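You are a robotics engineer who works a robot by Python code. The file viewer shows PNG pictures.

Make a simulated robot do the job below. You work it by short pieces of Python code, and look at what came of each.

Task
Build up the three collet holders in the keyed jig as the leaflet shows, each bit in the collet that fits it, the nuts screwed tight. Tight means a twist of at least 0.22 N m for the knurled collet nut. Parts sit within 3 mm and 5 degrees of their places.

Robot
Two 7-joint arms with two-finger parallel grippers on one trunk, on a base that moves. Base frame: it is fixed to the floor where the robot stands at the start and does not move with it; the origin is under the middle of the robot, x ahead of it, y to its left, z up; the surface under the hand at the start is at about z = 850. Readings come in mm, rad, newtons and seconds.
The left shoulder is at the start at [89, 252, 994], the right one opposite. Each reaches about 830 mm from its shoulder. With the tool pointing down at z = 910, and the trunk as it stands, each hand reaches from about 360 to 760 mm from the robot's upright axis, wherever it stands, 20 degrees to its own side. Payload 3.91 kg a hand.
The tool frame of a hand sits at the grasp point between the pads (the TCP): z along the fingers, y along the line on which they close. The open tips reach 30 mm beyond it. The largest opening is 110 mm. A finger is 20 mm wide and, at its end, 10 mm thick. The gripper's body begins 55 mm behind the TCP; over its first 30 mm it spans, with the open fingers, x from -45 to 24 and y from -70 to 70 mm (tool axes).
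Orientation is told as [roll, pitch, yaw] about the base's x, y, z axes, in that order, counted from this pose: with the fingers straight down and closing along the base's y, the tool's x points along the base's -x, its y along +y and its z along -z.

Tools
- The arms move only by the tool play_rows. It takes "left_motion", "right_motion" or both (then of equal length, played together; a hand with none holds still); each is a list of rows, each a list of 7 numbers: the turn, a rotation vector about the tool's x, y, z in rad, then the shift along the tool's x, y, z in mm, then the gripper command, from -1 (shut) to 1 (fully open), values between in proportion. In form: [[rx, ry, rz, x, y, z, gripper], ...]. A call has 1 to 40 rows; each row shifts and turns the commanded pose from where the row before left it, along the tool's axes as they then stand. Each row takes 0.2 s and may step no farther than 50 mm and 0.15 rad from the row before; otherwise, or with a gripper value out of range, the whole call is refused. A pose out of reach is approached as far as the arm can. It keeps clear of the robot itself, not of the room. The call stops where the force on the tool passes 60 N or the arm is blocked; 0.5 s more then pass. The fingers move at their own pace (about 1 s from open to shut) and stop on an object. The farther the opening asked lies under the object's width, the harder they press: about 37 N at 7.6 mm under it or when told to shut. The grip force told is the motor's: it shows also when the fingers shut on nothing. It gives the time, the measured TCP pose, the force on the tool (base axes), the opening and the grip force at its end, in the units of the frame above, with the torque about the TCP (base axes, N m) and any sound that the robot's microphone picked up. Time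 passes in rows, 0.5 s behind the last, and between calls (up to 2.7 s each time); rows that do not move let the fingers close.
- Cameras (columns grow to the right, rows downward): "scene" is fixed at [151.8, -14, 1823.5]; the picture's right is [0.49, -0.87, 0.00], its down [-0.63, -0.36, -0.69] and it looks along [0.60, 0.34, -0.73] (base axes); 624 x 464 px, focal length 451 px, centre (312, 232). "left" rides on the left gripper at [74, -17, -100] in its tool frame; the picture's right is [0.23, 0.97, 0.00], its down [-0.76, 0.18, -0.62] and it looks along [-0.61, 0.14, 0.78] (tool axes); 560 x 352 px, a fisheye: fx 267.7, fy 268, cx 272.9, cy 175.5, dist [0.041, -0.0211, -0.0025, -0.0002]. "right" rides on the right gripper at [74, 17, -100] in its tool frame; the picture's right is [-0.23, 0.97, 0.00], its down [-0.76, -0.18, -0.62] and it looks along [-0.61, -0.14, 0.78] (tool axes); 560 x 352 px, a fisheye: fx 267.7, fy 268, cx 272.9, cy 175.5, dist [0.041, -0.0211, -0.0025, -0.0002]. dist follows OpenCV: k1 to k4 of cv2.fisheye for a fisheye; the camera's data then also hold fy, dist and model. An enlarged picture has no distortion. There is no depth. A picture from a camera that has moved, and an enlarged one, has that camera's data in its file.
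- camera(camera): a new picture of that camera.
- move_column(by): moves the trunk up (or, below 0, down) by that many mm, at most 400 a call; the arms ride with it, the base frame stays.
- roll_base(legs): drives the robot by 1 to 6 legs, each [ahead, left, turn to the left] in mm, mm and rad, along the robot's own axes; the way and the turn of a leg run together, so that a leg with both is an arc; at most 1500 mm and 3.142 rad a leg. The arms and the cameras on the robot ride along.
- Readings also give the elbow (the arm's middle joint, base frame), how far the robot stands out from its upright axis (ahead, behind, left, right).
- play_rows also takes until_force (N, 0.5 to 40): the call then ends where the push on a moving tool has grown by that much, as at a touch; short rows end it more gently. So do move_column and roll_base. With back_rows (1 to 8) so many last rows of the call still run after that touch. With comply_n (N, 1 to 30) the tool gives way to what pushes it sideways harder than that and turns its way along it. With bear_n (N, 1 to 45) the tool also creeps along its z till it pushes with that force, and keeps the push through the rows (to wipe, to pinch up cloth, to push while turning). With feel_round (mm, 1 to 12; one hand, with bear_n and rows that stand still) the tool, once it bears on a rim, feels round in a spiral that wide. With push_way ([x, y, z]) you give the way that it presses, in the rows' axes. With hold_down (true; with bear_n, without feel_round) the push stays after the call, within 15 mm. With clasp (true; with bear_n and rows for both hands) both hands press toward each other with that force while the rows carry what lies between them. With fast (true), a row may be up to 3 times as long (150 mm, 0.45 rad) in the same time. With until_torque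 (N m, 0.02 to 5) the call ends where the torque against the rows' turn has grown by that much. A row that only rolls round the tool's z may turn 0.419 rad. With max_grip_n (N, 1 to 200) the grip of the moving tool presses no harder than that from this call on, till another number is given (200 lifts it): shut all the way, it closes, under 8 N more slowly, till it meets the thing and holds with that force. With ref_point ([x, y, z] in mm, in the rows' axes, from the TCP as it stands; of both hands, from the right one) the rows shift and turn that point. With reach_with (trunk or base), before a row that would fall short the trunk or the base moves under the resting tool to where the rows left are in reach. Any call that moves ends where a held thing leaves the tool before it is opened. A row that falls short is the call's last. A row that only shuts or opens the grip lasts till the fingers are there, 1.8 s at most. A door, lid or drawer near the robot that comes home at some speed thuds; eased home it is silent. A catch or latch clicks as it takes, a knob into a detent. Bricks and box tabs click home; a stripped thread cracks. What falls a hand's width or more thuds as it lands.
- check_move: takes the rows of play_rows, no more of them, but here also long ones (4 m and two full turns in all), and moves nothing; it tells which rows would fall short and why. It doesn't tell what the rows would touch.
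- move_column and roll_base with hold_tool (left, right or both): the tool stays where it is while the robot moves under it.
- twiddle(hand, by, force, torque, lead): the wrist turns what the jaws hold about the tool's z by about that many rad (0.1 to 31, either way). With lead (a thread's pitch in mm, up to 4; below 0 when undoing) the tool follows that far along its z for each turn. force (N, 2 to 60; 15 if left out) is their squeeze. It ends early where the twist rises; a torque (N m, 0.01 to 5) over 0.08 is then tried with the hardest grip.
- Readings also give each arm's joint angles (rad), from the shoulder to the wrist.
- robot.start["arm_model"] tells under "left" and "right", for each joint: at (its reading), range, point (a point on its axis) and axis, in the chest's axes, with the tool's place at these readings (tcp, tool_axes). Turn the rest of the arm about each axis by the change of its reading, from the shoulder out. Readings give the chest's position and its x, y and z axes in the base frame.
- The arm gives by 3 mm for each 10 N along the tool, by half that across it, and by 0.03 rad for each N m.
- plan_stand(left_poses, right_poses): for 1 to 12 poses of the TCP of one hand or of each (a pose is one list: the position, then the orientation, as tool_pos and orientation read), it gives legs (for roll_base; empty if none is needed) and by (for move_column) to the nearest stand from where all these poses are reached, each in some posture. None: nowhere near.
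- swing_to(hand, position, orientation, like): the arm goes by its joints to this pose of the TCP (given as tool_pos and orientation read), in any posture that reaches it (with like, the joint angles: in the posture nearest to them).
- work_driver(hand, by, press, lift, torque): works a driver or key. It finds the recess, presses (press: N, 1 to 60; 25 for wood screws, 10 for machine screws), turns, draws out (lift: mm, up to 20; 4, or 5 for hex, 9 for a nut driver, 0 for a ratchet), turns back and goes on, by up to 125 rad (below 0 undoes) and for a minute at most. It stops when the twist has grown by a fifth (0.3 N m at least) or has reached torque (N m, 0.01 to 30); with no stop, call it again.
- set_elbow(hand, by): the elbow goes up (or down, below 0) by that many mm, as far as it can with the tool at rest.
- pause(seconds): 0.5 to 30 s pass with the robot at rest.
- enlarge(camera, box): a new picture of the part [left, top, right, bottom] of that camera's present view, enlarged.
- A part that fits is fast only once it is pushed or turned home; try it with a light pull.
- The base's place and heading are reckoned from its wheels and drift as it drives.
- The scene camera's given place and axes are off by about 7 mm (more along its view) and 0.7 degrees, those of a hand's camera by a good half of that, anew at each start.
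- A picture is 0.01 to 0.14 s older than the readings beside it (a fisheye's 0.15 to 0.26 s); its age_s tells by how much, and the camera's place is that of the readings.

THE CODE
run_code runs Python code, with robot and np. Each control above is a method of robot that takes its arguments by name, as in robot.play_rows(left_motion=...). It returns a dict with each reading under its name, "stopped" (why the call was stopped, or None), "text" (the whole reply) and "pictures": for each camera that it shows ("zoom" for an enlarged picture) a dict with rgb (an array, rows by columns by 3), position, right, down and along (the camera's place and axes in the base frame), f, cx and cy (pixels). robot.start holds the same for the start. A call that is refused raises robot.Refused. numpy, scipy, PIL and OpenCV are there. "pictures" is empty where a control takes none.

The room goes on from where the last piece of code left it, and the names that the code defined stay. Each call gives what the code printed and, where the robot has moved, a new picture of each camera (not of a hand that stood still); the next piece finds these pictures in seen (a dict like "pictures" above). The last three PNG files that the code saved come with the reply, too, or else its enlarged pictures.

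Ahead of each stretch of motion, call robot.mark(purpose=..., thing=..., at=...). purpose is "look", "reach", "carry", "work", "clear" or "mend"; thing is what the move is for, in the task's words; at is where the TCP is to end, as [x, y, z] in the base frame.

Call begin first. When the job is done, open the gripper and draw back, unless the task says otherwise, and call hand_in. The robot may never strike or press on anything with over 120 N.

Request:
begin()

```text
The code runs in /workdir/runs/start0.
time: 0.0
left_tool_pos: [426.9, 257.2, 1193.9]
left_orientation: [-0.001, 0.0, 0.0]
left_wrist_force: [-0.4, -0.7, 0.0]
left_torque: [0.03, 0.01, -0.01]
left_finger_gap: 110.3
left_finger_force: 0.0
left_joint angles: [0.307, 2.534, 0.935, 1.466, 2.485, -1.904, 0.686]
left_elbow: [197.3, 422.3, 1261.6]
right_tool_pos: [410.4, -133.6, 1158.1]
right_orientation: [0.002, 0.002, 0.0]
right_wrist_force: [0.2, 0.5, 0.2]
right_torque: [0.03, 0.02, 0.01]
right_finger_gap: 109.8
right_finger_force: 0.0
right_joint angles: [2.92, 0.506, -1.41, 1.587, -0.871, 2.011, -1.845]
right_elbow: [314.4, -388.7, 1199.9]
trunk travel left (down, up): [-253.0, 261.0]
robot x, y, heading: [-0.9, -2.1, -0.002]
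stands out: [479.0, 321.0, 503.0, 458.0]
chest position: [73.2, -0.5, 1006.5]
chest axes: [[0.8084, 0.0, -0.5886], [0.0, 1.0, 0.0], [0.5886, 0.0, 0.8084]]
at 0 s; pictures: scene, right, left
```

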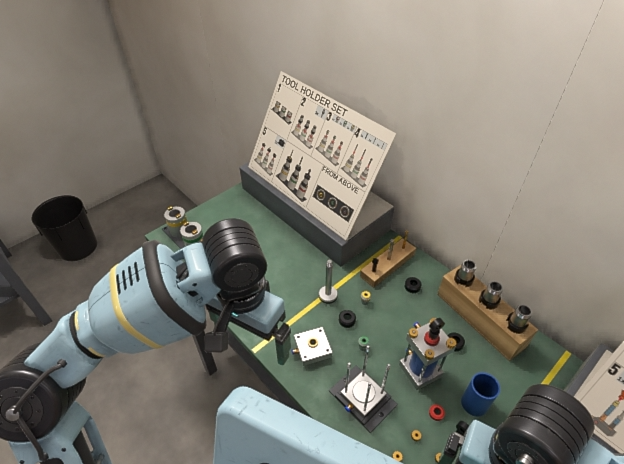

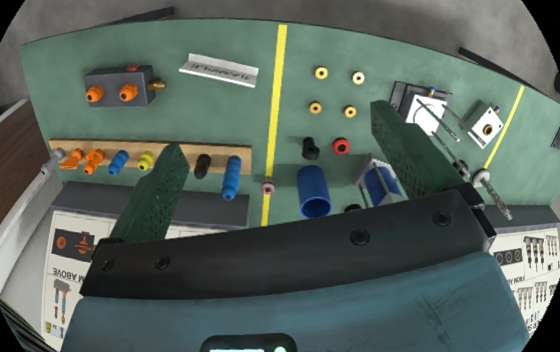

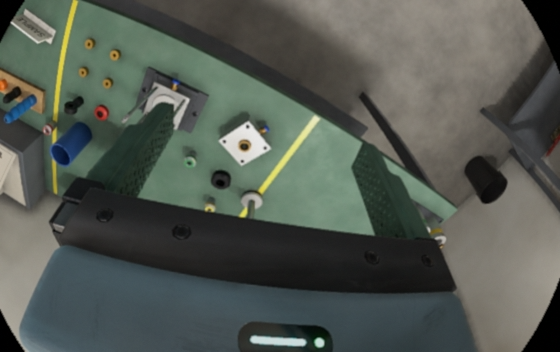

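```python
from PIL import Image
import cv2, json
def sv(p,name,scale=1):
    im=Image.fromarray(p['rgb'] if isinstance(p,dict) else p)
    if scale!=1: im=im.resize((int(im.width*scale),int(im.height*scale)),Image.LANCZOS)
    im.save(name)
r=robot.enlarge(camera='scene',box=[240,60,410,240]); z1=r['pictures']['zoom']; sv(z1,'a.png'); print(r['text'], z1['rgb'].shape)
r=robot.enlarge(camera='scene',box=[300,220,550,410]); z2=r['pictures']['zoom']; sv(z2,'b.png')
print({k:v for k,v in z2.items() if k!='rgb'})
print(robot.start.keys())
print({k:v for k,v in robot.start['pictures']['left'].items() if k!='rgb'})
```

```text
2.58 times; it has an f, cx and cy of its own (464, 624, 3)
{'position': array([ 151.8,  -14. , 1823.5]), 'right': array([ 0.4901, -0.8716,  0.    ]), 'down': array([-0.6333, -0.3561, -0.6871]), 'along': array([ 0.5989,  0.3368, -0.7266]), 'f': 1102.1, 'cx': 36.0, 'cy': 29.3, 'age_s': 0.123}
dict_keys(['stopped', 'text', 'time', 'left_tool_pos', 'left_orientation', 'left_wrist_force', 'left_torque', 'left_finger_gap', 'left_finger_force', 'left_joint angles', 'left_elbow', 'right_tool_pos', 'right_orientation', 'right_wrist_force', 'right_torque', 'right_finger_gap', 'right_finger_force', 'right_joint angles', 'right_elbow', 'trunk travel left (down, up)', 'robot x, y, heading', 'stands out', 'chest position', 'chest axes', 'pictures', 'arm_model'])
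{'position': array([ 353.3,  240.4, 1293.6]), 'right': array([-2.268e-01,  9.740e-01, -1.000e-04]), 'down': array([0.7613, 0.1773, 0.6237]), 'along': array([ 0.6075,  0.1414, -0.7816]), 'f': 267.7, 'cx': 272.9, 'cy': 175.5, 'fy': 268.0, 'dist': array([ 0.041 , -0.0211, -0.0025, -0.0002]), 'model': 'fisheye', 'age_s': 0.187}
at 0 s; pictures: a.png, b.png
```

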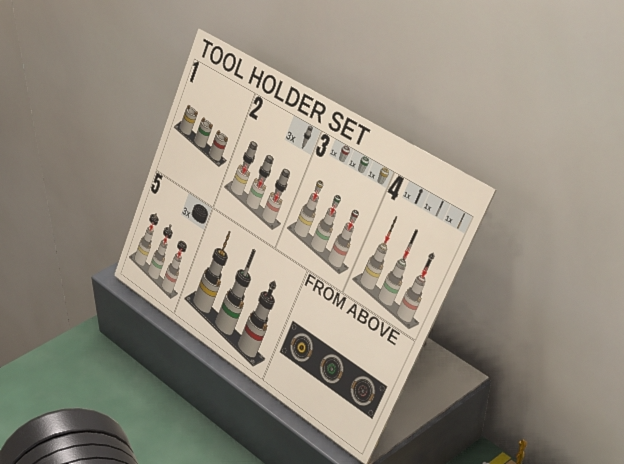

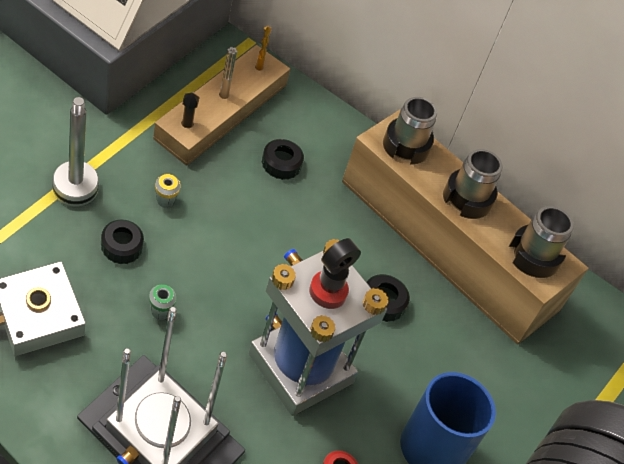

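```python
def zoom(cam,box,name=None):
    r=robot.enlarge(camera=cam,box=box); z=r['pictures']['zoom']
    if name: sv(z,name,1.6)
    return z
zoom('scene',[262,80,342,150],'a.png');zoom('scene',[312,105,392,195],'b.png');zoom('scene',[245,125,355,225],'c.png')
```

```text
at 0 s; pictures: a.png, b.png, c.png
```

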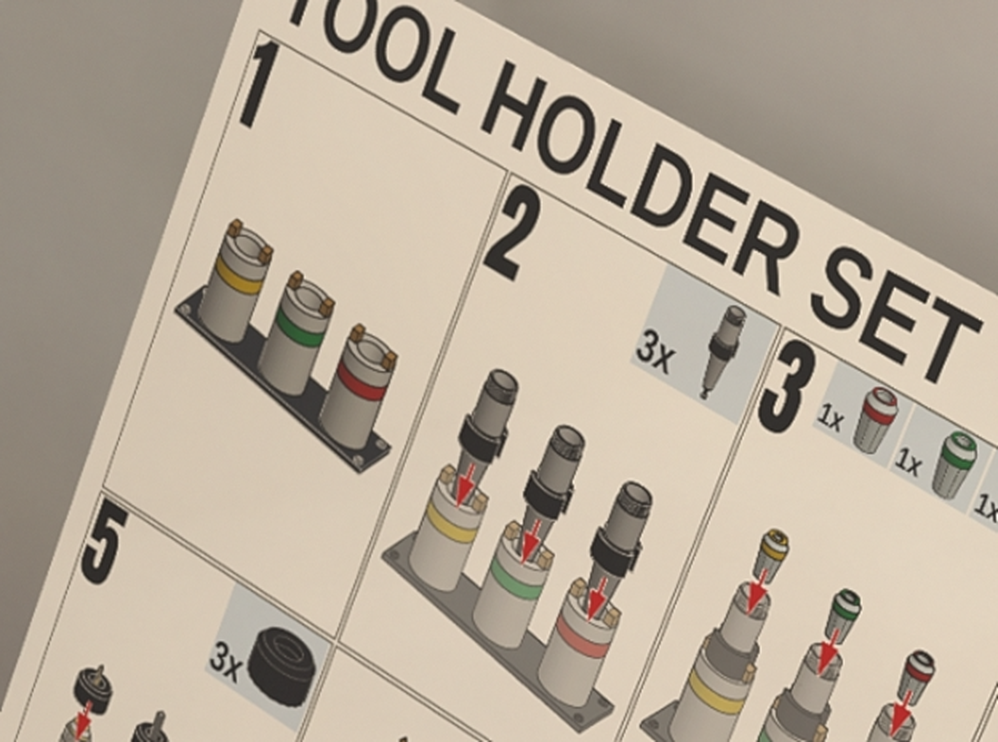

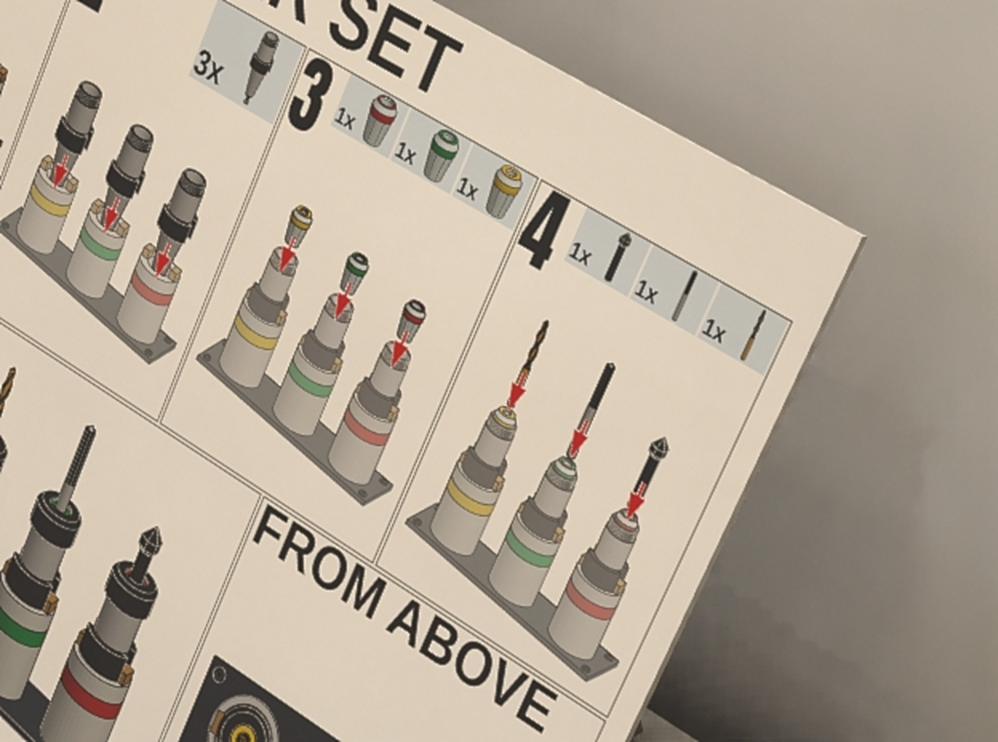

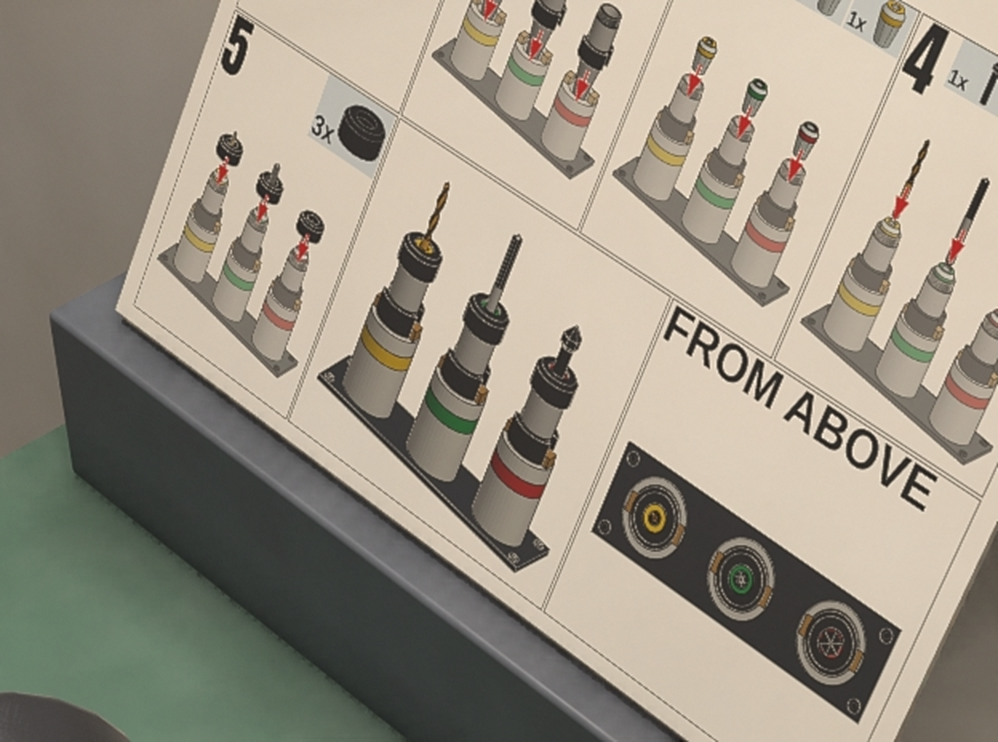

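```python
zoom('scene',[140,180,240,260],'a.png');zoom('scene',[320,225,440,345],'b.png');zoom('scene',[430,245,550,365],'c.png')
```

```text
at 0 s; pictures: a.png, b.png, c.png
```

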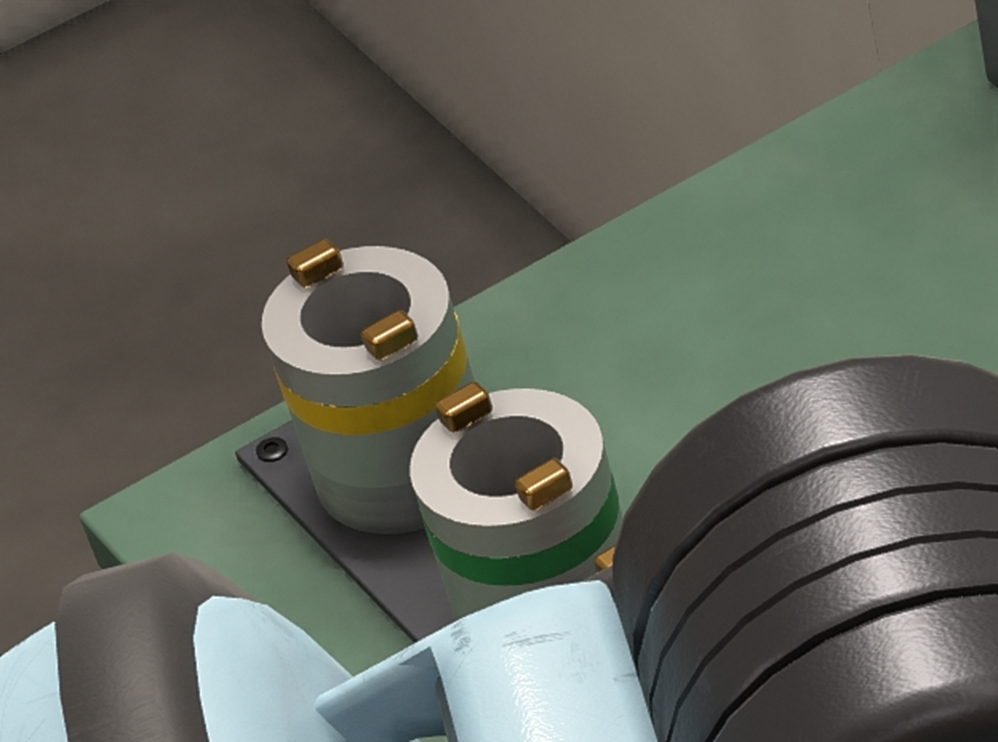

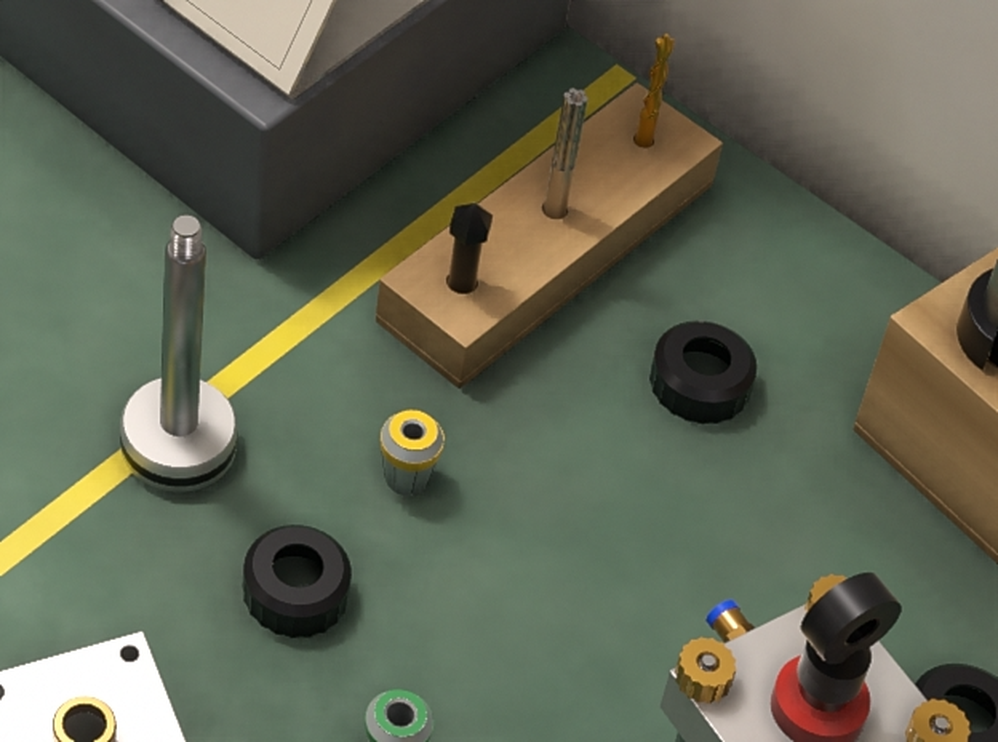

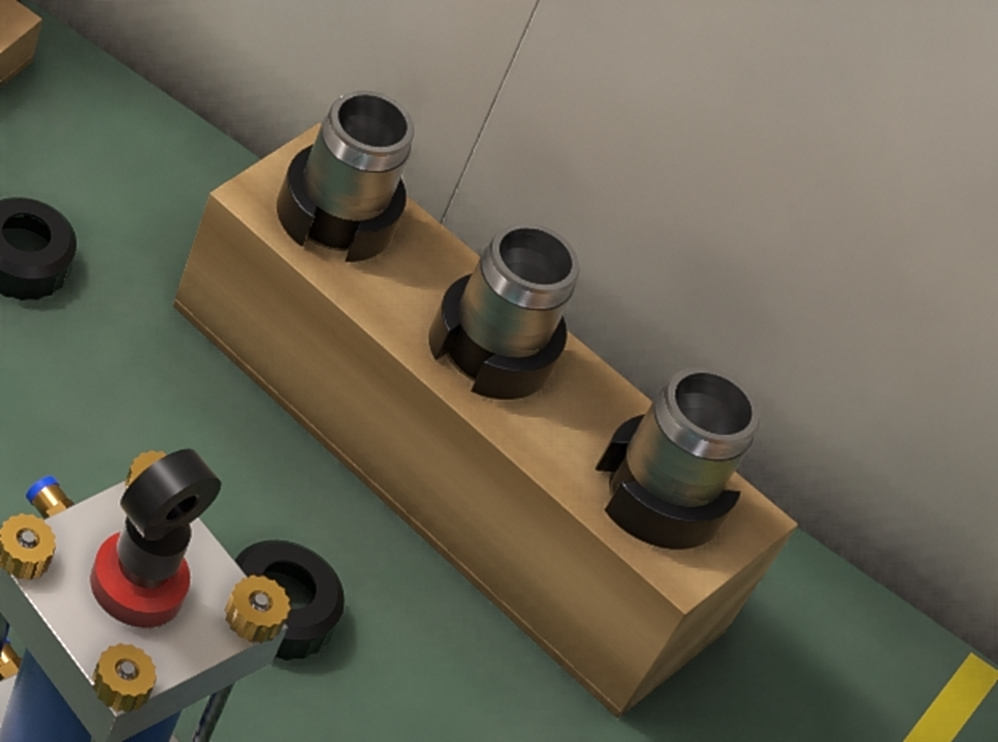

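```python
zoom('scene',[330,320,530,464],'a.png');zoom('right',[200,60,420,230],'b.png');zoom('left',[20,20,300,220],'c.png')
```

```text
at 0 s; pictures: a.png, b.png, c.png
```

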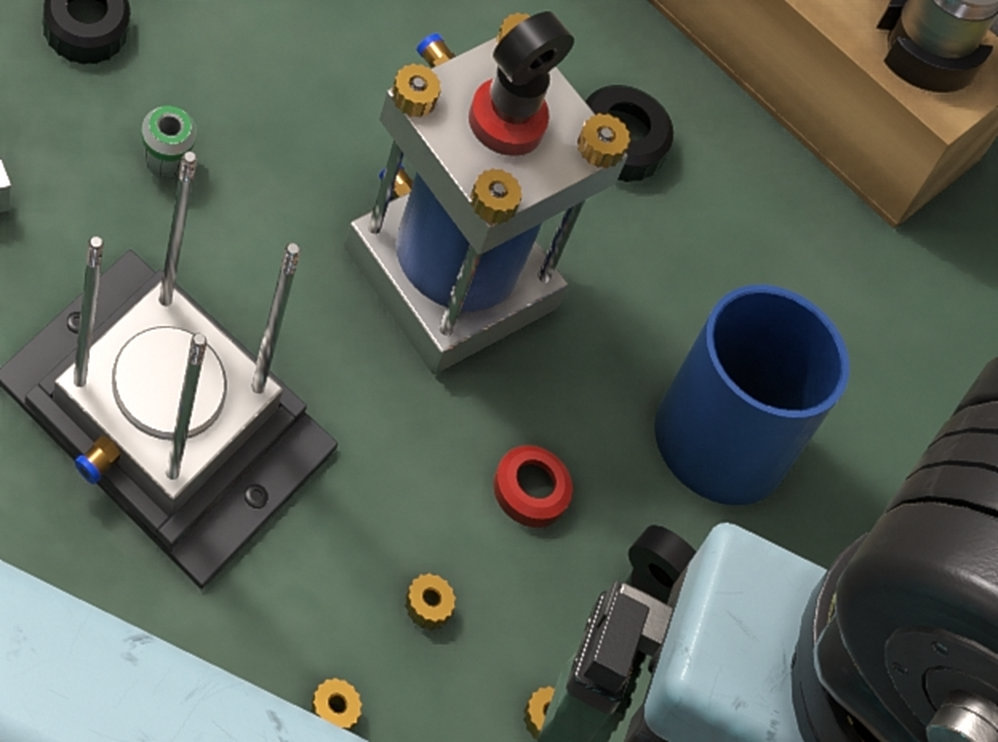

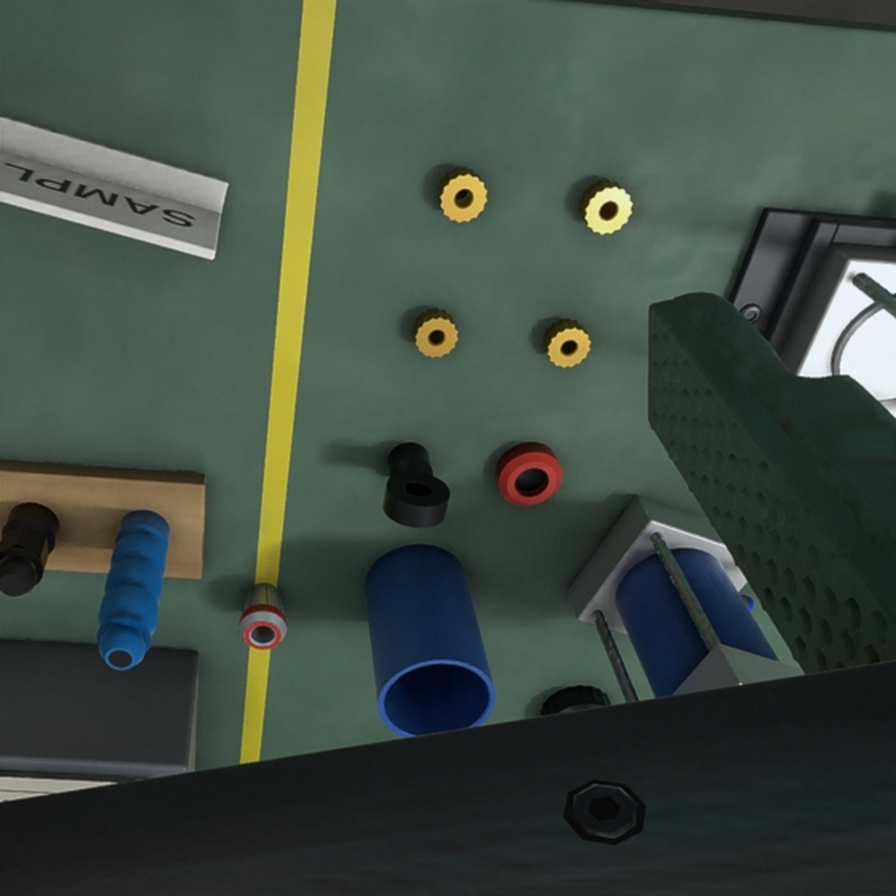

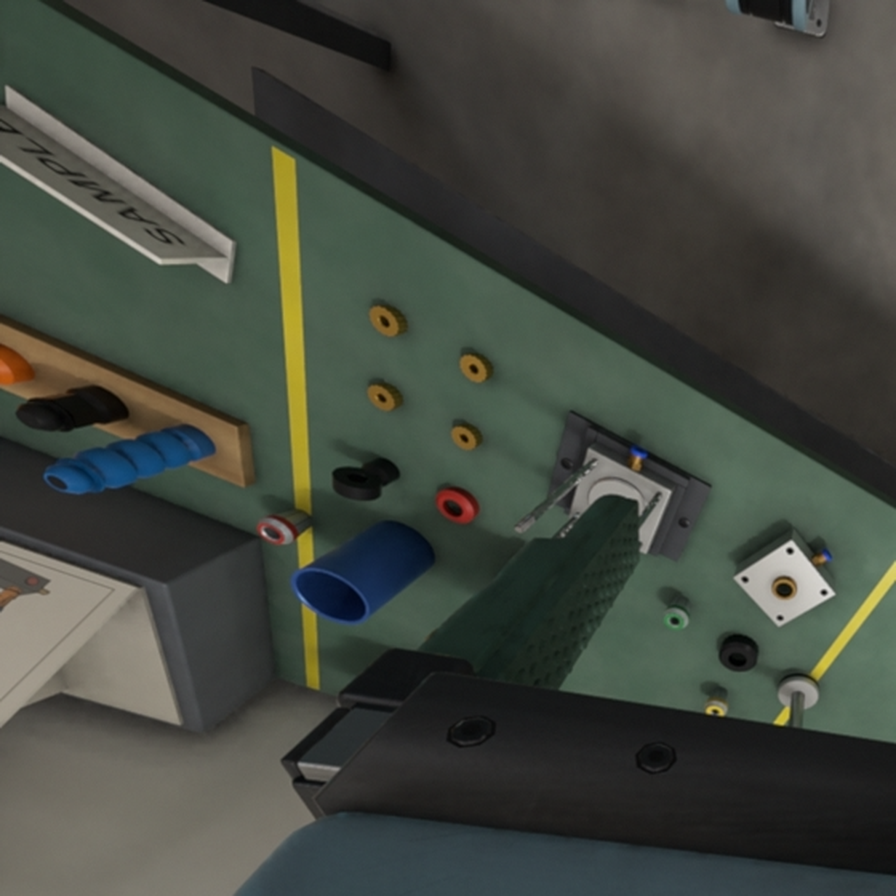

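```python
np.set_printoptions(precision=2,suppress=True,linewidth=160)
def ray(p,u,v):
    x=(u-p['cx'])/p['f']; y=(v-p['cy'])/p.get('fy',p['f'])
    if p.get('model')=='fisheye':
        td=np.hypot(x,y); t=td; k=p['dist']
        for i in range(30):
            t=td/(1+k[0]*t**2+k[1]*t**4+k[2]*t**6+k[3]*t**8)
        if td>1e-9:
            d=np.array([x/td*np.sin(t),y/td*np.sin(t),np.cos(t)])
        else: d=np.array([0,0,1.])
    else: d=np.array([x,y,1.])
    w=d[0]*np.array(p['right'])+d[1]*np.array(p['down'])+d[2]*np.array(p['along'])
    return np.array(p['position'],float),w/np.linalg.norm(w)
def atz(p,u,v,z):
    o,d=ray(p,u,v); return o+d*(z-o[2])/d[2]
def proj(p,X):
    X=np.atleast_2d(X)-np.array(p['position'])
    x=X@np.array(p['right']);y=X@np.array(p['down']);z=X@np.array(p['along'])
    if p.get('model')=='fisheye':
        r=np.hypot(x,y)+1e-12;t=np.arctan2(r,z);k=p['dist']
        td=t*(1+k[0]*t**2+k[1]*t**4+k[2]*t**6+k[3]*t**8)
        return np.c_[p['cx']+p['f']*x/r*td,p['cy']+p['fy']*y/r*td]
    return np.c_[p['cx']+p['f']*x/z,p['cy']+p.get('fy',p['f'])*y/z]
def tri(rays):
    A=np.zeros((3,3));b=np.zeros(3)
    for o,d in rays:
        M=np.eye(3)-np.outer(d,d);A+=M;b+=M@o
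    X=np.linalg.solve(A,b)
    return X,[np.linalg.norm(np.cross(X-o,d)) for o,d in rays]
S0=robot.start['pictures']['scene'];L0=robot.start['pictures']['left'];R0=robot.start['pictures']['right']
zj=zoom('scene',[140,180,240,260]);zb=zoom('scene',[320,225,440,345]);zh=zoom('scene',[430,245,550,365]);zc=zoom('scene',[330,320,530,464]);zr=zoom('right',[200,60,420,230]);zl=zoom('left',[20,20,300,220])
def R(p,u,v,s=1.6): return ray(p,(u+.5)/s-.5,(v+.5)/s-.5)
def A(p,u,v,z,s=1.6): return atz(p,(u+.5)/s-.5,(v+.5)/s-.5,z)
print({k:v for k,v in zr.items() if k!='rgb'},zr['rgb'].shape)
print('red ring',tri([R(zc,535,479),R(zr,531,479),R(zl,454,507)]))
print('brass',tri([R(zc,431,597),R(zr,568,347),R(zl,463,437)]))
print('brass',tri([R(zc,337,703),R(zr,608,210),R(zl,473,368)]))
print('red collet',tri([R(zr,263,634),R(zl,272,531)]))
print('green collet',tri([R(zc,169,126),R(zl,676,619)]))
print('yellow collet',tri([R(zb,413,430),R(zl,715,711)]))
print('nut',tri([R(zb,297,564),R(zl,739,655)]))
print('blue top',tri([R(zc,778,351),R(zl,331,594),R(zr,436,698)]))
for n,(p,u,v,z) in dict(jigY=(zj,356,309,950),jigG=(zj,506,456,950),screw=(zj,271,448,858),corner=(zj,80,515,850),nutB=(zb,706,356,868),nutC=(zh,288,590,868),bitblk=(zb,461,386,850),cs=(zb,462,284,875),rm=(zb,555,210,875),dr=(zb,644,141,875),rod=(zb,180,425,865),hb1=(zh,175,305,850),hb2=(zh,619,716,850),h1=(zh,371,120,980),h2=(zh,533,256,980),h3=(zh,713,402,980)).items():
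    print(n,A(p,u,v,z))
print(robot.start['arm_model'])
```

```text
{'position': array([ 336.6, -115.6, 1257.6]), 'right': array([0.23, 0.97, 0.  ]), 'down': array([ 0.76, -0.18,  0.62]), 'along': array([ 0.61, -0.14, -0.78]), 'f': 594.1, 'cx': 175.3, 'cy': 363.3, 'age_s': 0.216} (560, 560, 3)
red ring (array([616.2 , -54.85, 857.2 ]), [np.float64(4.643846018807358), np.float64(4.456760693663557), np.float64(0.41361738322006425)])
brass (array([548.18, -33.45, 857.93]), [np.float64(4.142624347160744), np.float64(3.7665150909648055), np.float64(0.8481126450672396)])
brass (array([490.86, -14.83, 858.4 ]), [np.float64(4.169464944767887), np.float64(3.8865426736365754), np.float64(1.477367378280729)])
red collet (array([ 663.  , -200.61,  879.79]), [np.float64(0.20256592131134732), np.float64(0.2025659213112481)])
green collet (array([689.51, 147.42, 868.6 ]), [np.float64(0.8729646683221337), np.float64(0.8729646683219832)])
yellow collet (array([810.41, 197.54, 873.49]), [np.float64(0.35558451834281546), np.float64(0.3555845183428477)])
nut (array([742.  , 215.31, 848.34]), [np.float64(2.254918851718954), np.float64(2.2549188517187133)])
blue top (array([ 678.44, -121.22,  933.51]), [np.float64(4.915902459262456), np.float64(1.4589350348262926), np.float64(4.626822144034482)])
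jigY [747.3  758.15 950.  ]
jigG [721.75 679.49 950.  ]
screw [747.72 820.34 858.  ]
corner [700.42 859.92 850.  ]
nutB [910.69 106.31 868.  ]
nutC [798.14 -42.37 868.  ]
bitblk [858.14 194.7  850.  ]
cs [890.13 211.17 875.  ]
rm [948.57 192.29 875.  ]
dr [1006.12  172.97  875.  ]
rod [771.15 285.76 865.  ]
hb1 [919.66  39.53 850.  ]
hb2 [ 819.34 -167.93  850.  ]
h1 [939.2   -5.77 980.  ]
h2 [904.12 -76.9  980.  ]
h3 [ 870.62 -148.89  980.  ]
{'left': {'at': [0.30665, 2.53509, 0.93567, 1.46608, 2.48605, -1.90398, 0.68539], 'range': [[-1.15192, 2.96706], [-0.40143, 2.56563], [-2.56563, 2.56563], [0.03491, 2.51327], [-2.86234, 2.86234], [-2.00713, 2.00713], [-3.00197, 3.00197]], 'point': [[20.0, 182.0, 0.0], [20.0, 252.0, 0.0], [-4.8, 308.9, 78.2], [-49.7, 421.9, 279.2], [-19.2, 382.1, 368.9], [64.1, 257.2, 514.1], [96.5, 257.2, 469.7]], 'axis': [[0.0, -1.0, 0.0], [0.9534, 0.0, 0.3018], [0.248, -0.57, -0.7833], [0.8695, 0.4875, -0.0795], [-0.3989, 0.5982, -0.6951], [-0.5117, -0.7742, -0.3726], [-0.5887, 0.0, 0.8083]], 'slides': [False, False, False, False, False, False, False], 'tcp': [175.9, 257.2, 360.6], 'tool_axes': [[-0.8083, 0.0, -0.5887], [0.0, 1.0, 0.0], [0.5887, 0.0, -0.8083]]}, 'right': {'at': [2.91994, 0.50632, -1.41058, 1.58598, -0.87057, 2.00992, -1.84429], 'range': [[-1.15192, 2.96706], [-0.40143, 2.56563], [-2.56563, 2.56563], [0.03491, 2.51327], [-2.86234, 2.86234], [-2.00713, 2.00713], [-3.00197, 3.00197]], 'point': [[20.0, -182.0, 0.0], [20.0, -252.0, 0.0], [39.2, -300.4, 85.2], [82.5, -387.5, 299.0], [83.0, -316.1, 372.9], [71.9, -134.2, 475.1], [104.3, -134.1, 430.6]], 'axis': [[0.0, -1.0, 0.0], [0.9755, 0.0, -0.2199], [0.1923, -0.485, 0.8531], [-0.98, -0.1395, 0.1416], [-0.0532, 0.8706, 0.4892], [-0.7779, 0.271, -0.5669], [0.5893, 0.0015, -0.8079]], 'slides':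 [False, False, False, False, False, False, False], 'tcp': [183.9, -133.9, 321.6], 'tool_axes': [[-0.8079, 0.001, -0.5893], [-0.0001, 1.0, 0.0019], [0.5893, 0.0015, -0.8079]]}}
at 0 s; pictures: 016_zoom.png, 017_zoom.png, 018_zoom.png
```

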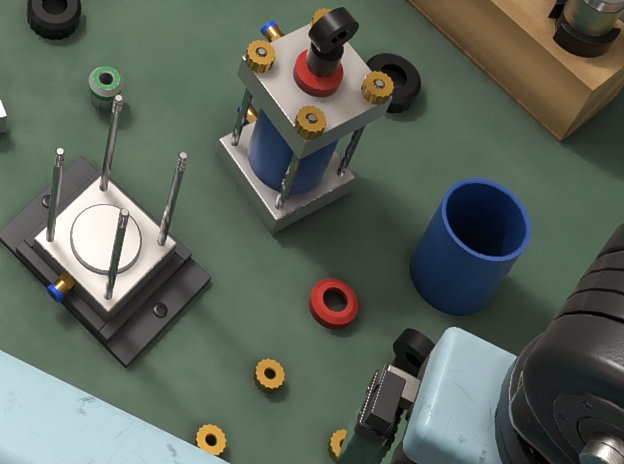

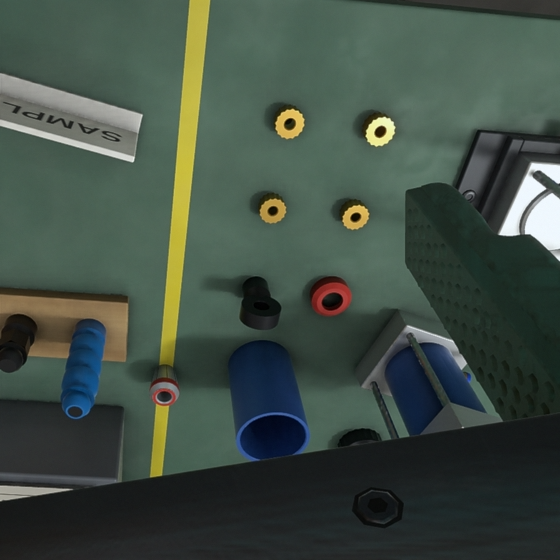

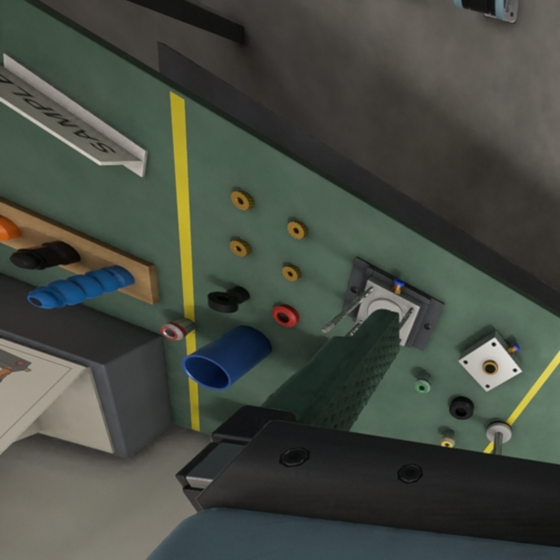

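```python
zl2=zoom('left',[100,0,460,200],'a.png');zr2=zoom('right',[300,0,560,150],'b.png');zs2=zoom('scene',[0,200,350,464],'c.png')
```

```text
at 0 s; pictures: a.png, b.png, c.png
```

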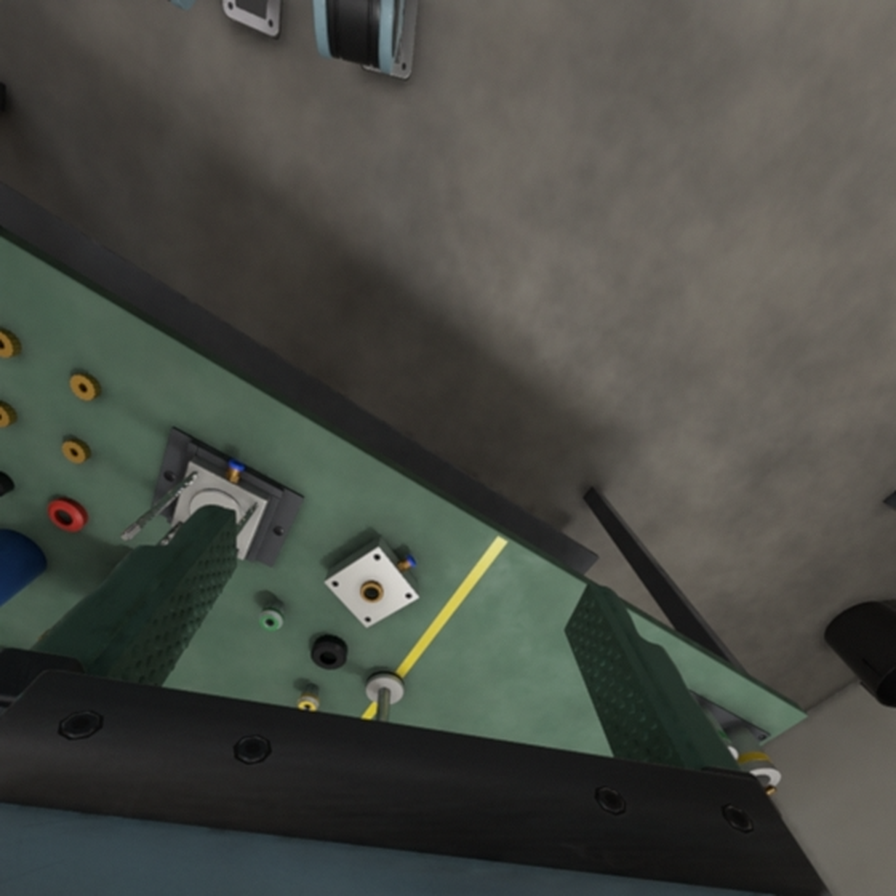

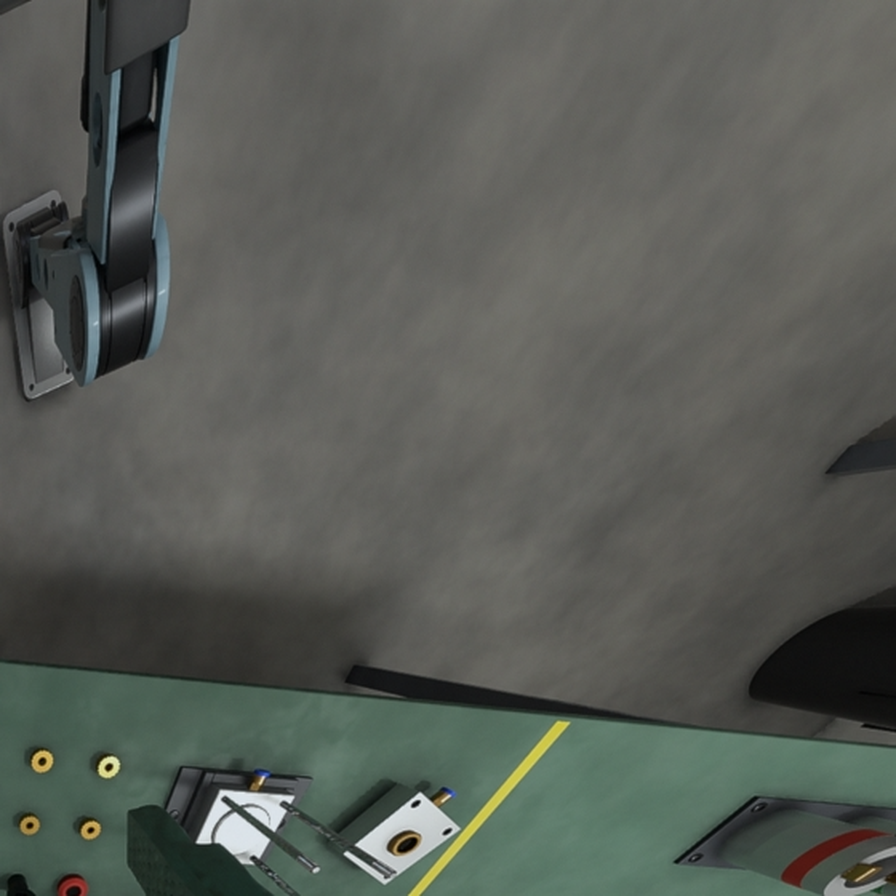

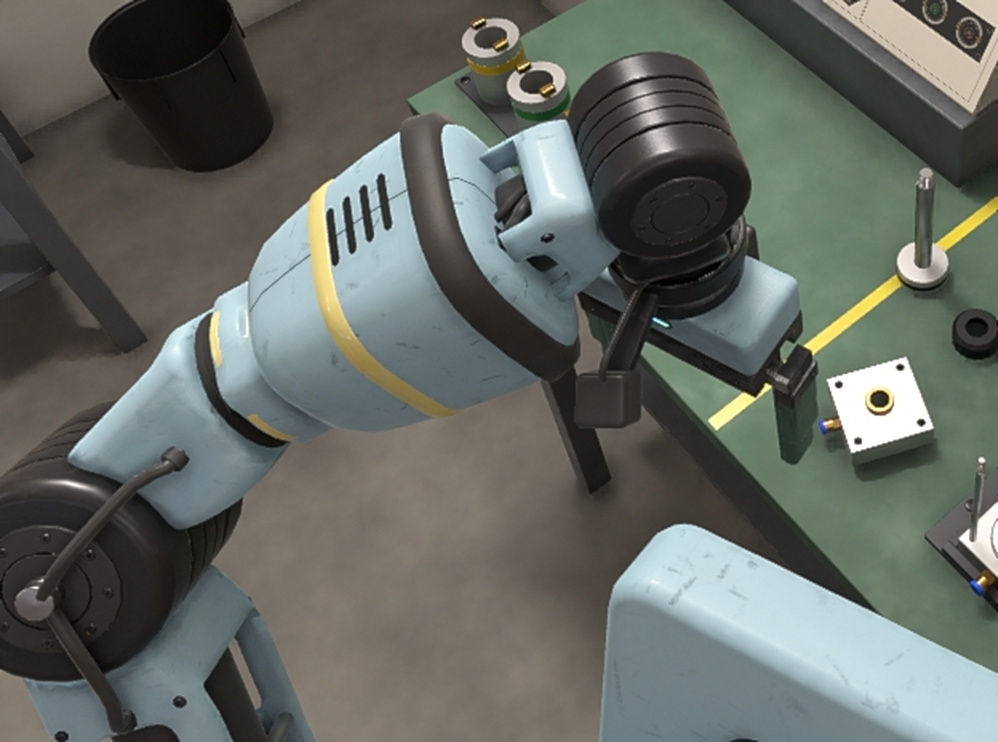

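```python
for n,(p,u,v,z) in dict(e1=(zl2,0,236,850),e2=(zl2,806,716,850),e3=(zl2,503,540,850),e4=(zl,283,150,850),e5=(zr2,563,722,850),e6=(zs2,712,424,850),leg=(zl2,589,490,0),legs=(zs2,597,490,0),legr=(zr2,350,673,0),leg2=(zl,388,57,0),foot=(zl2,408,78,0),footr=(zr2,28,400,0),apr=(zl2,598,556,740),apr2=(zl,253,68,740),scr=(zr2,759,807,858),scr2=(zr2,697,858,858)).items():
    print(n,A(p,u,v,z))
print('knee',tri([R(zl2,360,62),R(zr2,122,368)]))
def ps(L=None,Rr=None):
    kw={}
    if L: kw['left_poses']=L
    if Rr: kw['right_poses']=Rr
    try:
        r=robot.plan_stand(**kw); print(r['text'])
    except Exception as e: print('ref',e)
ps([[747,758,1000,0,0,-.3],[747,758,1150,0,0,-.3],[696,600,1000,0,0,-.3]])
ps([[747,758,1000,0,0,-.3],[747,758,1150,0,0,-.3],[939,-5,970,0,0,-.3],[870,-148,970,0,0,-.3]])
ps([[939,-5,970,0,0,-.3],[870,-148,970,0,0,-.3],[1006,173,910,0,0,-.3]])
ps([[747,758,1000,0,0,-.3],[747,758,1150,0,0,-.3],[1006,173,910,0,0,-.3]])
ps([[747,758,1000,0,-.7,.3],[747,758,1150,0,-.7,.3],[939,-5,970,0,-.7,-.6],[870,-148,970,0,-.7,-.8],[1006,173,910,0,-.7,-.3]])
```

```text
e1 [404.69 -55.37 850.  ]
e2 [700.86 858.64 850.  ]
e3 [546.69 370.12 850.  ]
e4 [ 390.16 -109.17  850.  ]
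e5 [541.75 370.54 850.  ]
e6 [546.97 369.01 850.  ]
leg [719.87 801.11   0.  ]
legs [714.38 793.16   0.  ]
legr [717.56 798.69   0.  ]
leg2 [ 292.55 -556.51    0.  ]
foot [102.14 156.02   0.  ]
footr [99.36 76.41  0.  ]
apr [588.12 530.23 740.  ]
apr2 [ 355.55 -198.37  740.  ]
scr [666.85 587.94 858.  ]
scr2 [718.97 573.79 858.  ]
knee (array([182.13, 125.19, 420.79]), [np.float64(2.42845908454815), np.float64(2.4284590845480682)])
legs: [[300.0, 300.0, 0.0]]
by: 100.0
legs: [[300.0, 225.0, 0.0], [0.0, 0.0, -1.047]]
by: 200.0
legs: [[300.0, 0.0, 0.0], [0.0, 0.0, -0.524]]
by: 100.0
legs: [[375.0, 150.0, 0.0], [0.0, 0.0, -0.262]]
by: 100.0
legs: [[300.0, 75.0, 0.0], [0.0, 0.0, -0.262]]
by: 100.0
at 0 s; pictures: scene
```

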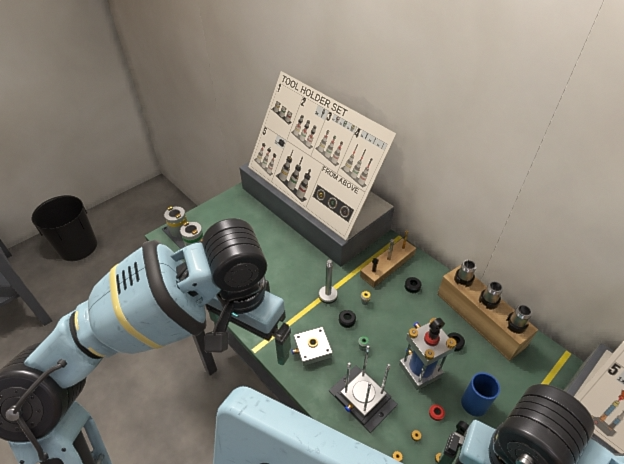

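```python
th=np.radians(-17.96); U=np.array([np.cos(th),np.sin(th),0]); V=np.array([-np.sin(th),np.cos(th),0])
def uv(X): return np.array([X@U,X@V,X[2]])
for n,(p,u,v,z) in dict(wall1=(zb,572,30,850),wall2=(zb,930,272,850),wall3=(zh,972,653,850),pl=(zb,260,256,850),pltop=(zb,268,130,920),pltop2=(zb,268,130,930),jigY=(zj,356,309,950),jigG=(zj,506,456,950),nutA=(zb,297,564,868),nutB=(zb,706,356,868),nutC=(zh,288,590,868),cs=(zb,462,284,875),rm=(zb,555,210,875),dr=(zb,644,141,875),rod=(zb,180,425,865),h1=(zh,371,120,980),h2=(zh,533,256,980),h3=(zh,713,402,980),cyl=(zc,460,270,866),cyltop=(zc,535,45,1000),blue=(zc,778,351,935),tie=(zc,170,380,880)).items():
    print(n,uv(A(p,u,v,z)))
for (u,v,z) in [(280,71,1200),(396,133,1200),(347,239,925),(246,168,925)]: print(uv(atz(S0,u,v,z)))
def zat(cam,p,X,w,name=None):
    c=proj(p,X)[0]; h=w*464/624 if cam=='scene' else w
    return zoom(cam,[int(round(c[0]-w/2)),int(round(c[1]-h/2)),int(round(c[0]+w/2)),int(round(c[1]+h/2))],name)
SZ={}
SZ['h']=zoom('scene',[445,255,545,340],'a.png')
SZ['b']=zoom('scene',[345,228,445,308],'b.png')
SZ['j']=zoom('scene',[150,195,220,250],'c.png')
print([ (k,v['f']) for k,v in SZ.items()])
```

```text
wall1 [953.78 555.63 850.  ]
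wall2 [956.63 350.22 850.  ]
wall3 [954.53  14.84 850.  ]
pl [743.78 559.02 850.  ]
pltop [753.29 568.22 920.  ]
pltop2 [746.6  562.31 930.  ]
jigY [477.1  951.64 950.  ]
jigG [477.06 868.93 950.  ]
nutA [631.1  427.64 868.  ]
nutB [833.53 381.95 868.  ]
nutC [772.31 205.81 868.  ]
cs [781.64 475.35 875.  ]
rm [843.05 475.42 875.  ]
dr [903.76 474.78 875.  ]
rod [645.46 509.62 865.  ]
h1 [895.21 284.11 980.  ]
h2 [883.78 205.63 980.  ]
h3 [874.11 126.83 980.  ]
cyl [655.59 214.81 866.  ]
cyltop [ 689.14  231.   1000.  ]
blue [686.57  91.1  935.  ]
tie [515.37 265.55 880.  ]
[ 912.1   996.49 1200.  ]
[ 918.23  570.52 1200.  ]
[776.63 574.83 925.  ]
[ 760.29 1004.52  925.  ]
[('h', 2463.4), ('b', 2617.4), ('j', 3807.1)]
at 0 s; pictures: a.png, b.png, c.png
```

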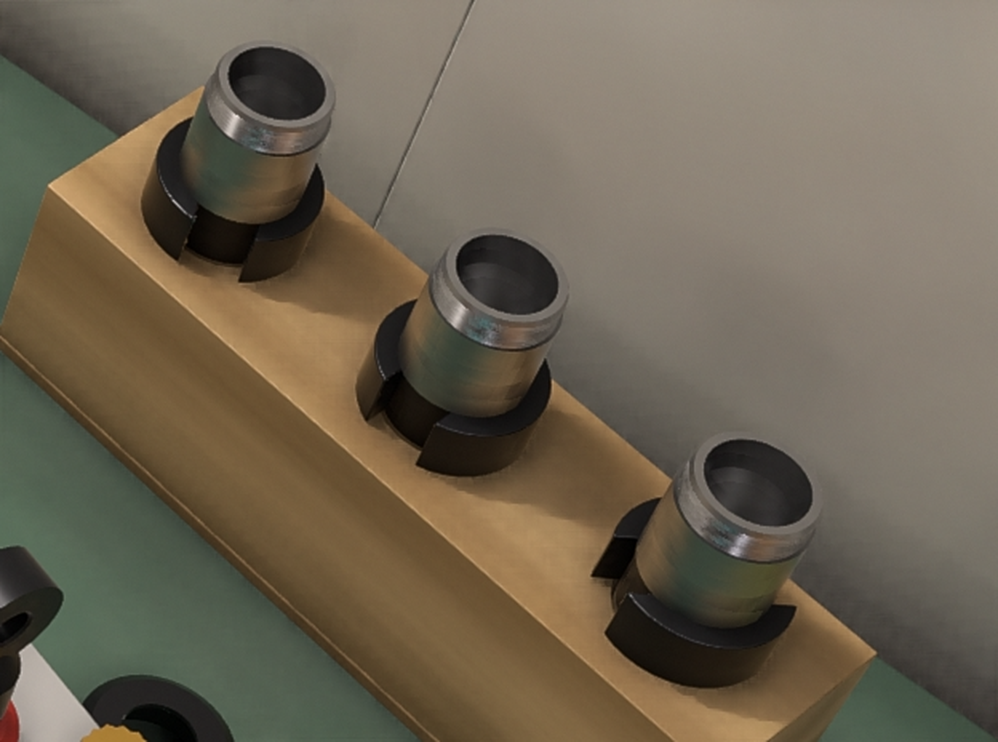

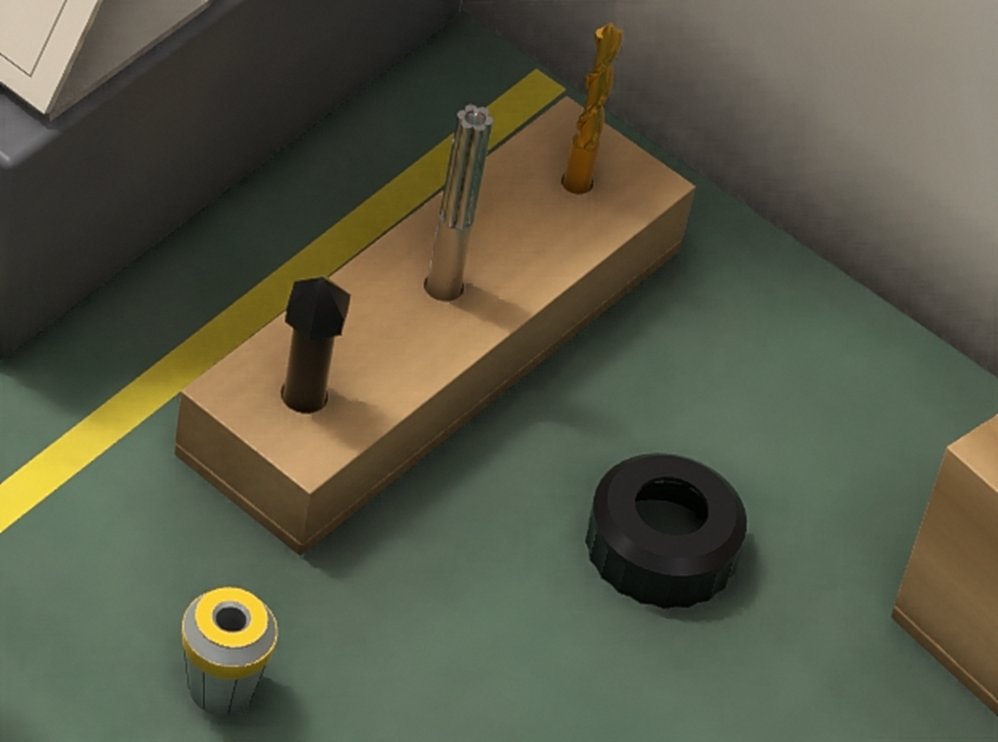

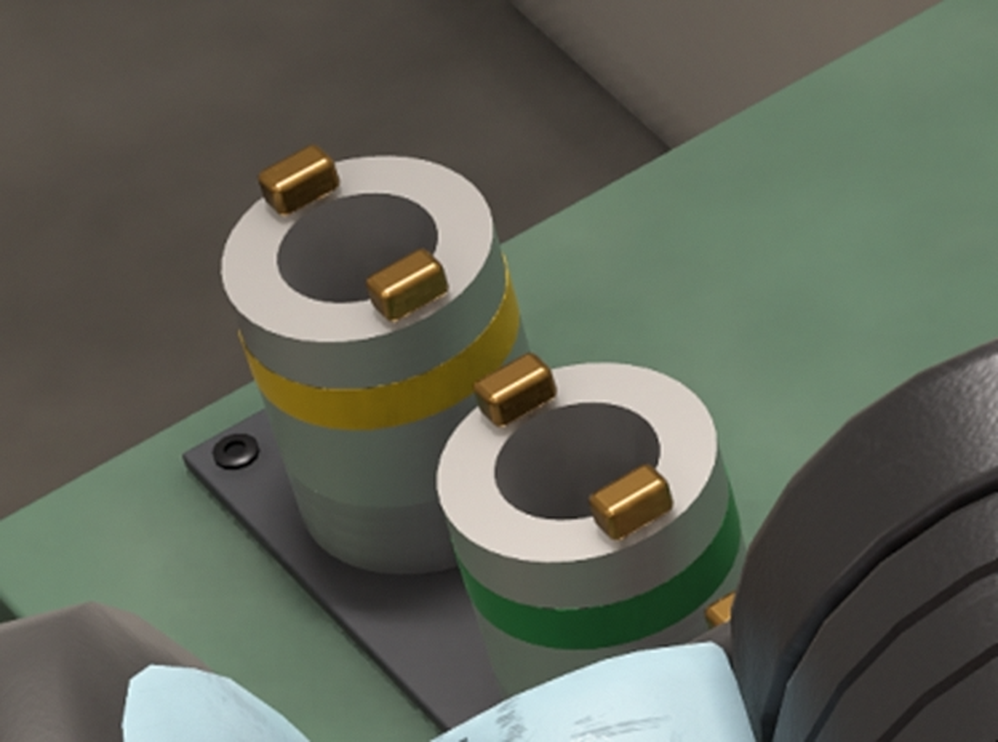

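```python
def hz(p,u,v,XY,s=1.6):
    o,d=R(p,u,v,s); t=(np.array(XY[:2])-o[:2])@d[:2]/(d[:2]@d[:2]); X=o+t*d
    return round(X[2],1),round(np.linalg.norm(X[:2]-XY[:2]),1)
b=A(zh,175,305,850);print('rack top',hz(zh,211,192,b)); b=A(zh,619,716,850);print('rack top',hz(zh,688,613,b))
h=SZ['h'];bb=SZ['b'];j=SZ['j']
b=A(bb,302,555,850);zt=hz(bb,309,492,b);print('bit block top',zt)
zt=zt[0]
for n,(u,v,u2,v2) in dict(cs=(304,396,322,278),rm=(444,287,475,118),dr=(577,183,610,28)).items():
    b=A(bb,u,v,zt);print(n,uv(b),hz(bb,u2,v2,b))
def dia(p,px,X,s=1.6):
    X=np.array(X)-p['position']; return px/s/p['f']*(X@p['along'])
X=A(bb,304,396,zt);print('cs shank',dia(bb,41,X),'hole',dia(bb,47,X),'head',dia(bb,63,X))
X=A(bb,444,287,zt);print('rm',dia(bb,32,X));X=A(bb,577,183,zt);print('dr',dia(bb,25,X))
X=A(bb,670,507,868);print('nut',dia(bb,157,X),'hole',dia(bb,72,X))
X=A(bb,230,619,884);print('collet',dia(bb,96,X),'hole',dia(bb,28,X),uv(X), hz(bb,230,619,A(bb,223,687,850)))
zr_=hz(zh,211,192,A(zh,175,305,850))[0]
for n,pts in dict(h1=[(180,260),(239,281)],h2=[(366,419),(416,465)],h3=[(591,575),(605,633)]).items():
    P=[A(h,*q,zr_) for q in pts]; d=P[1]-P[0]; print(n,P,np.linalg.norm(d),'slot axis deg',np.degrees(np.arctan2(d[1],d[0]))+90)
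print('flange top',hz(h,434,424,A(h,416,465,zr_)),hz(h,631,594,A(h,605,633,zr_)))
for z in (940,945,950):
    a=A(j,358,248,z);b=A(j,577,462,z);print(z,uv(a),uv(b),np.linalg.norm(a-b))
print(uv(A(j,408,480,856)))
```

```text
rack top (np.float64(927.3), np.float64(1.1))
rack top (np.float64(927.1), np.float64(0.2))
bit block top (np.float64(879.4), np.float64(1.0))
cs [779.24 473.77 879.4 ] (np.float64(931.8), np.float64(0.2))
rm [839.92 473.25 879.4 ] (np.float64(953.0), np.float64(0.4))
dr [900.39 472.84 879.4 ] (np.float64(946.9), np.float64(0.4))
cs shank 11.768725294347671 hole 13.49097777644733 head 18.08365106204642
rm 9.39934467397217
dr 7.510183032999201
nut 44.57608842621945 hole 20.44253736743822
collet 26.201304276080535 hole 7.642047080523489 [703.41 433.32 884.  ] (np.float64(882.1), np.float64(0.8))
h1 [array([911.39,  -0.26, 927.3 ]), array([912.34, -16.85, 927.3 ])] 16.612468326753362 slot axis deg 3.278653963493653
h2 [array([883.57, -60.31, 927.3 ]), array([875.35, -76.05, 927.3 ])] 17.75278216779673 slot axis deg -27.55483859505675
h3 [array([ 863.5 , -125.25,  927.3 ]), array([ 847.46, -132.53,  927.3 ])] 17.616146656955742 slot axis deg -65.59718472905342
flange top (np.float64(946.2), np.float64(0.5)) (np.float64(946.7), np.float64(0.6))
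940 [480.63 961.87 940.  ] [480.69 878.08 940.  ] 83.78459776807055
945 [478.75 956.61 945.  ] [478.81 873.3  945.  ] 83.31043479258612
950 [476.88 951.36 950.  ] [476.93 868.52 950.  ] 82.83627181710192
[482.06 978.81 856.  ]
at 0 s; pictures: none, as the robot has not moved
```

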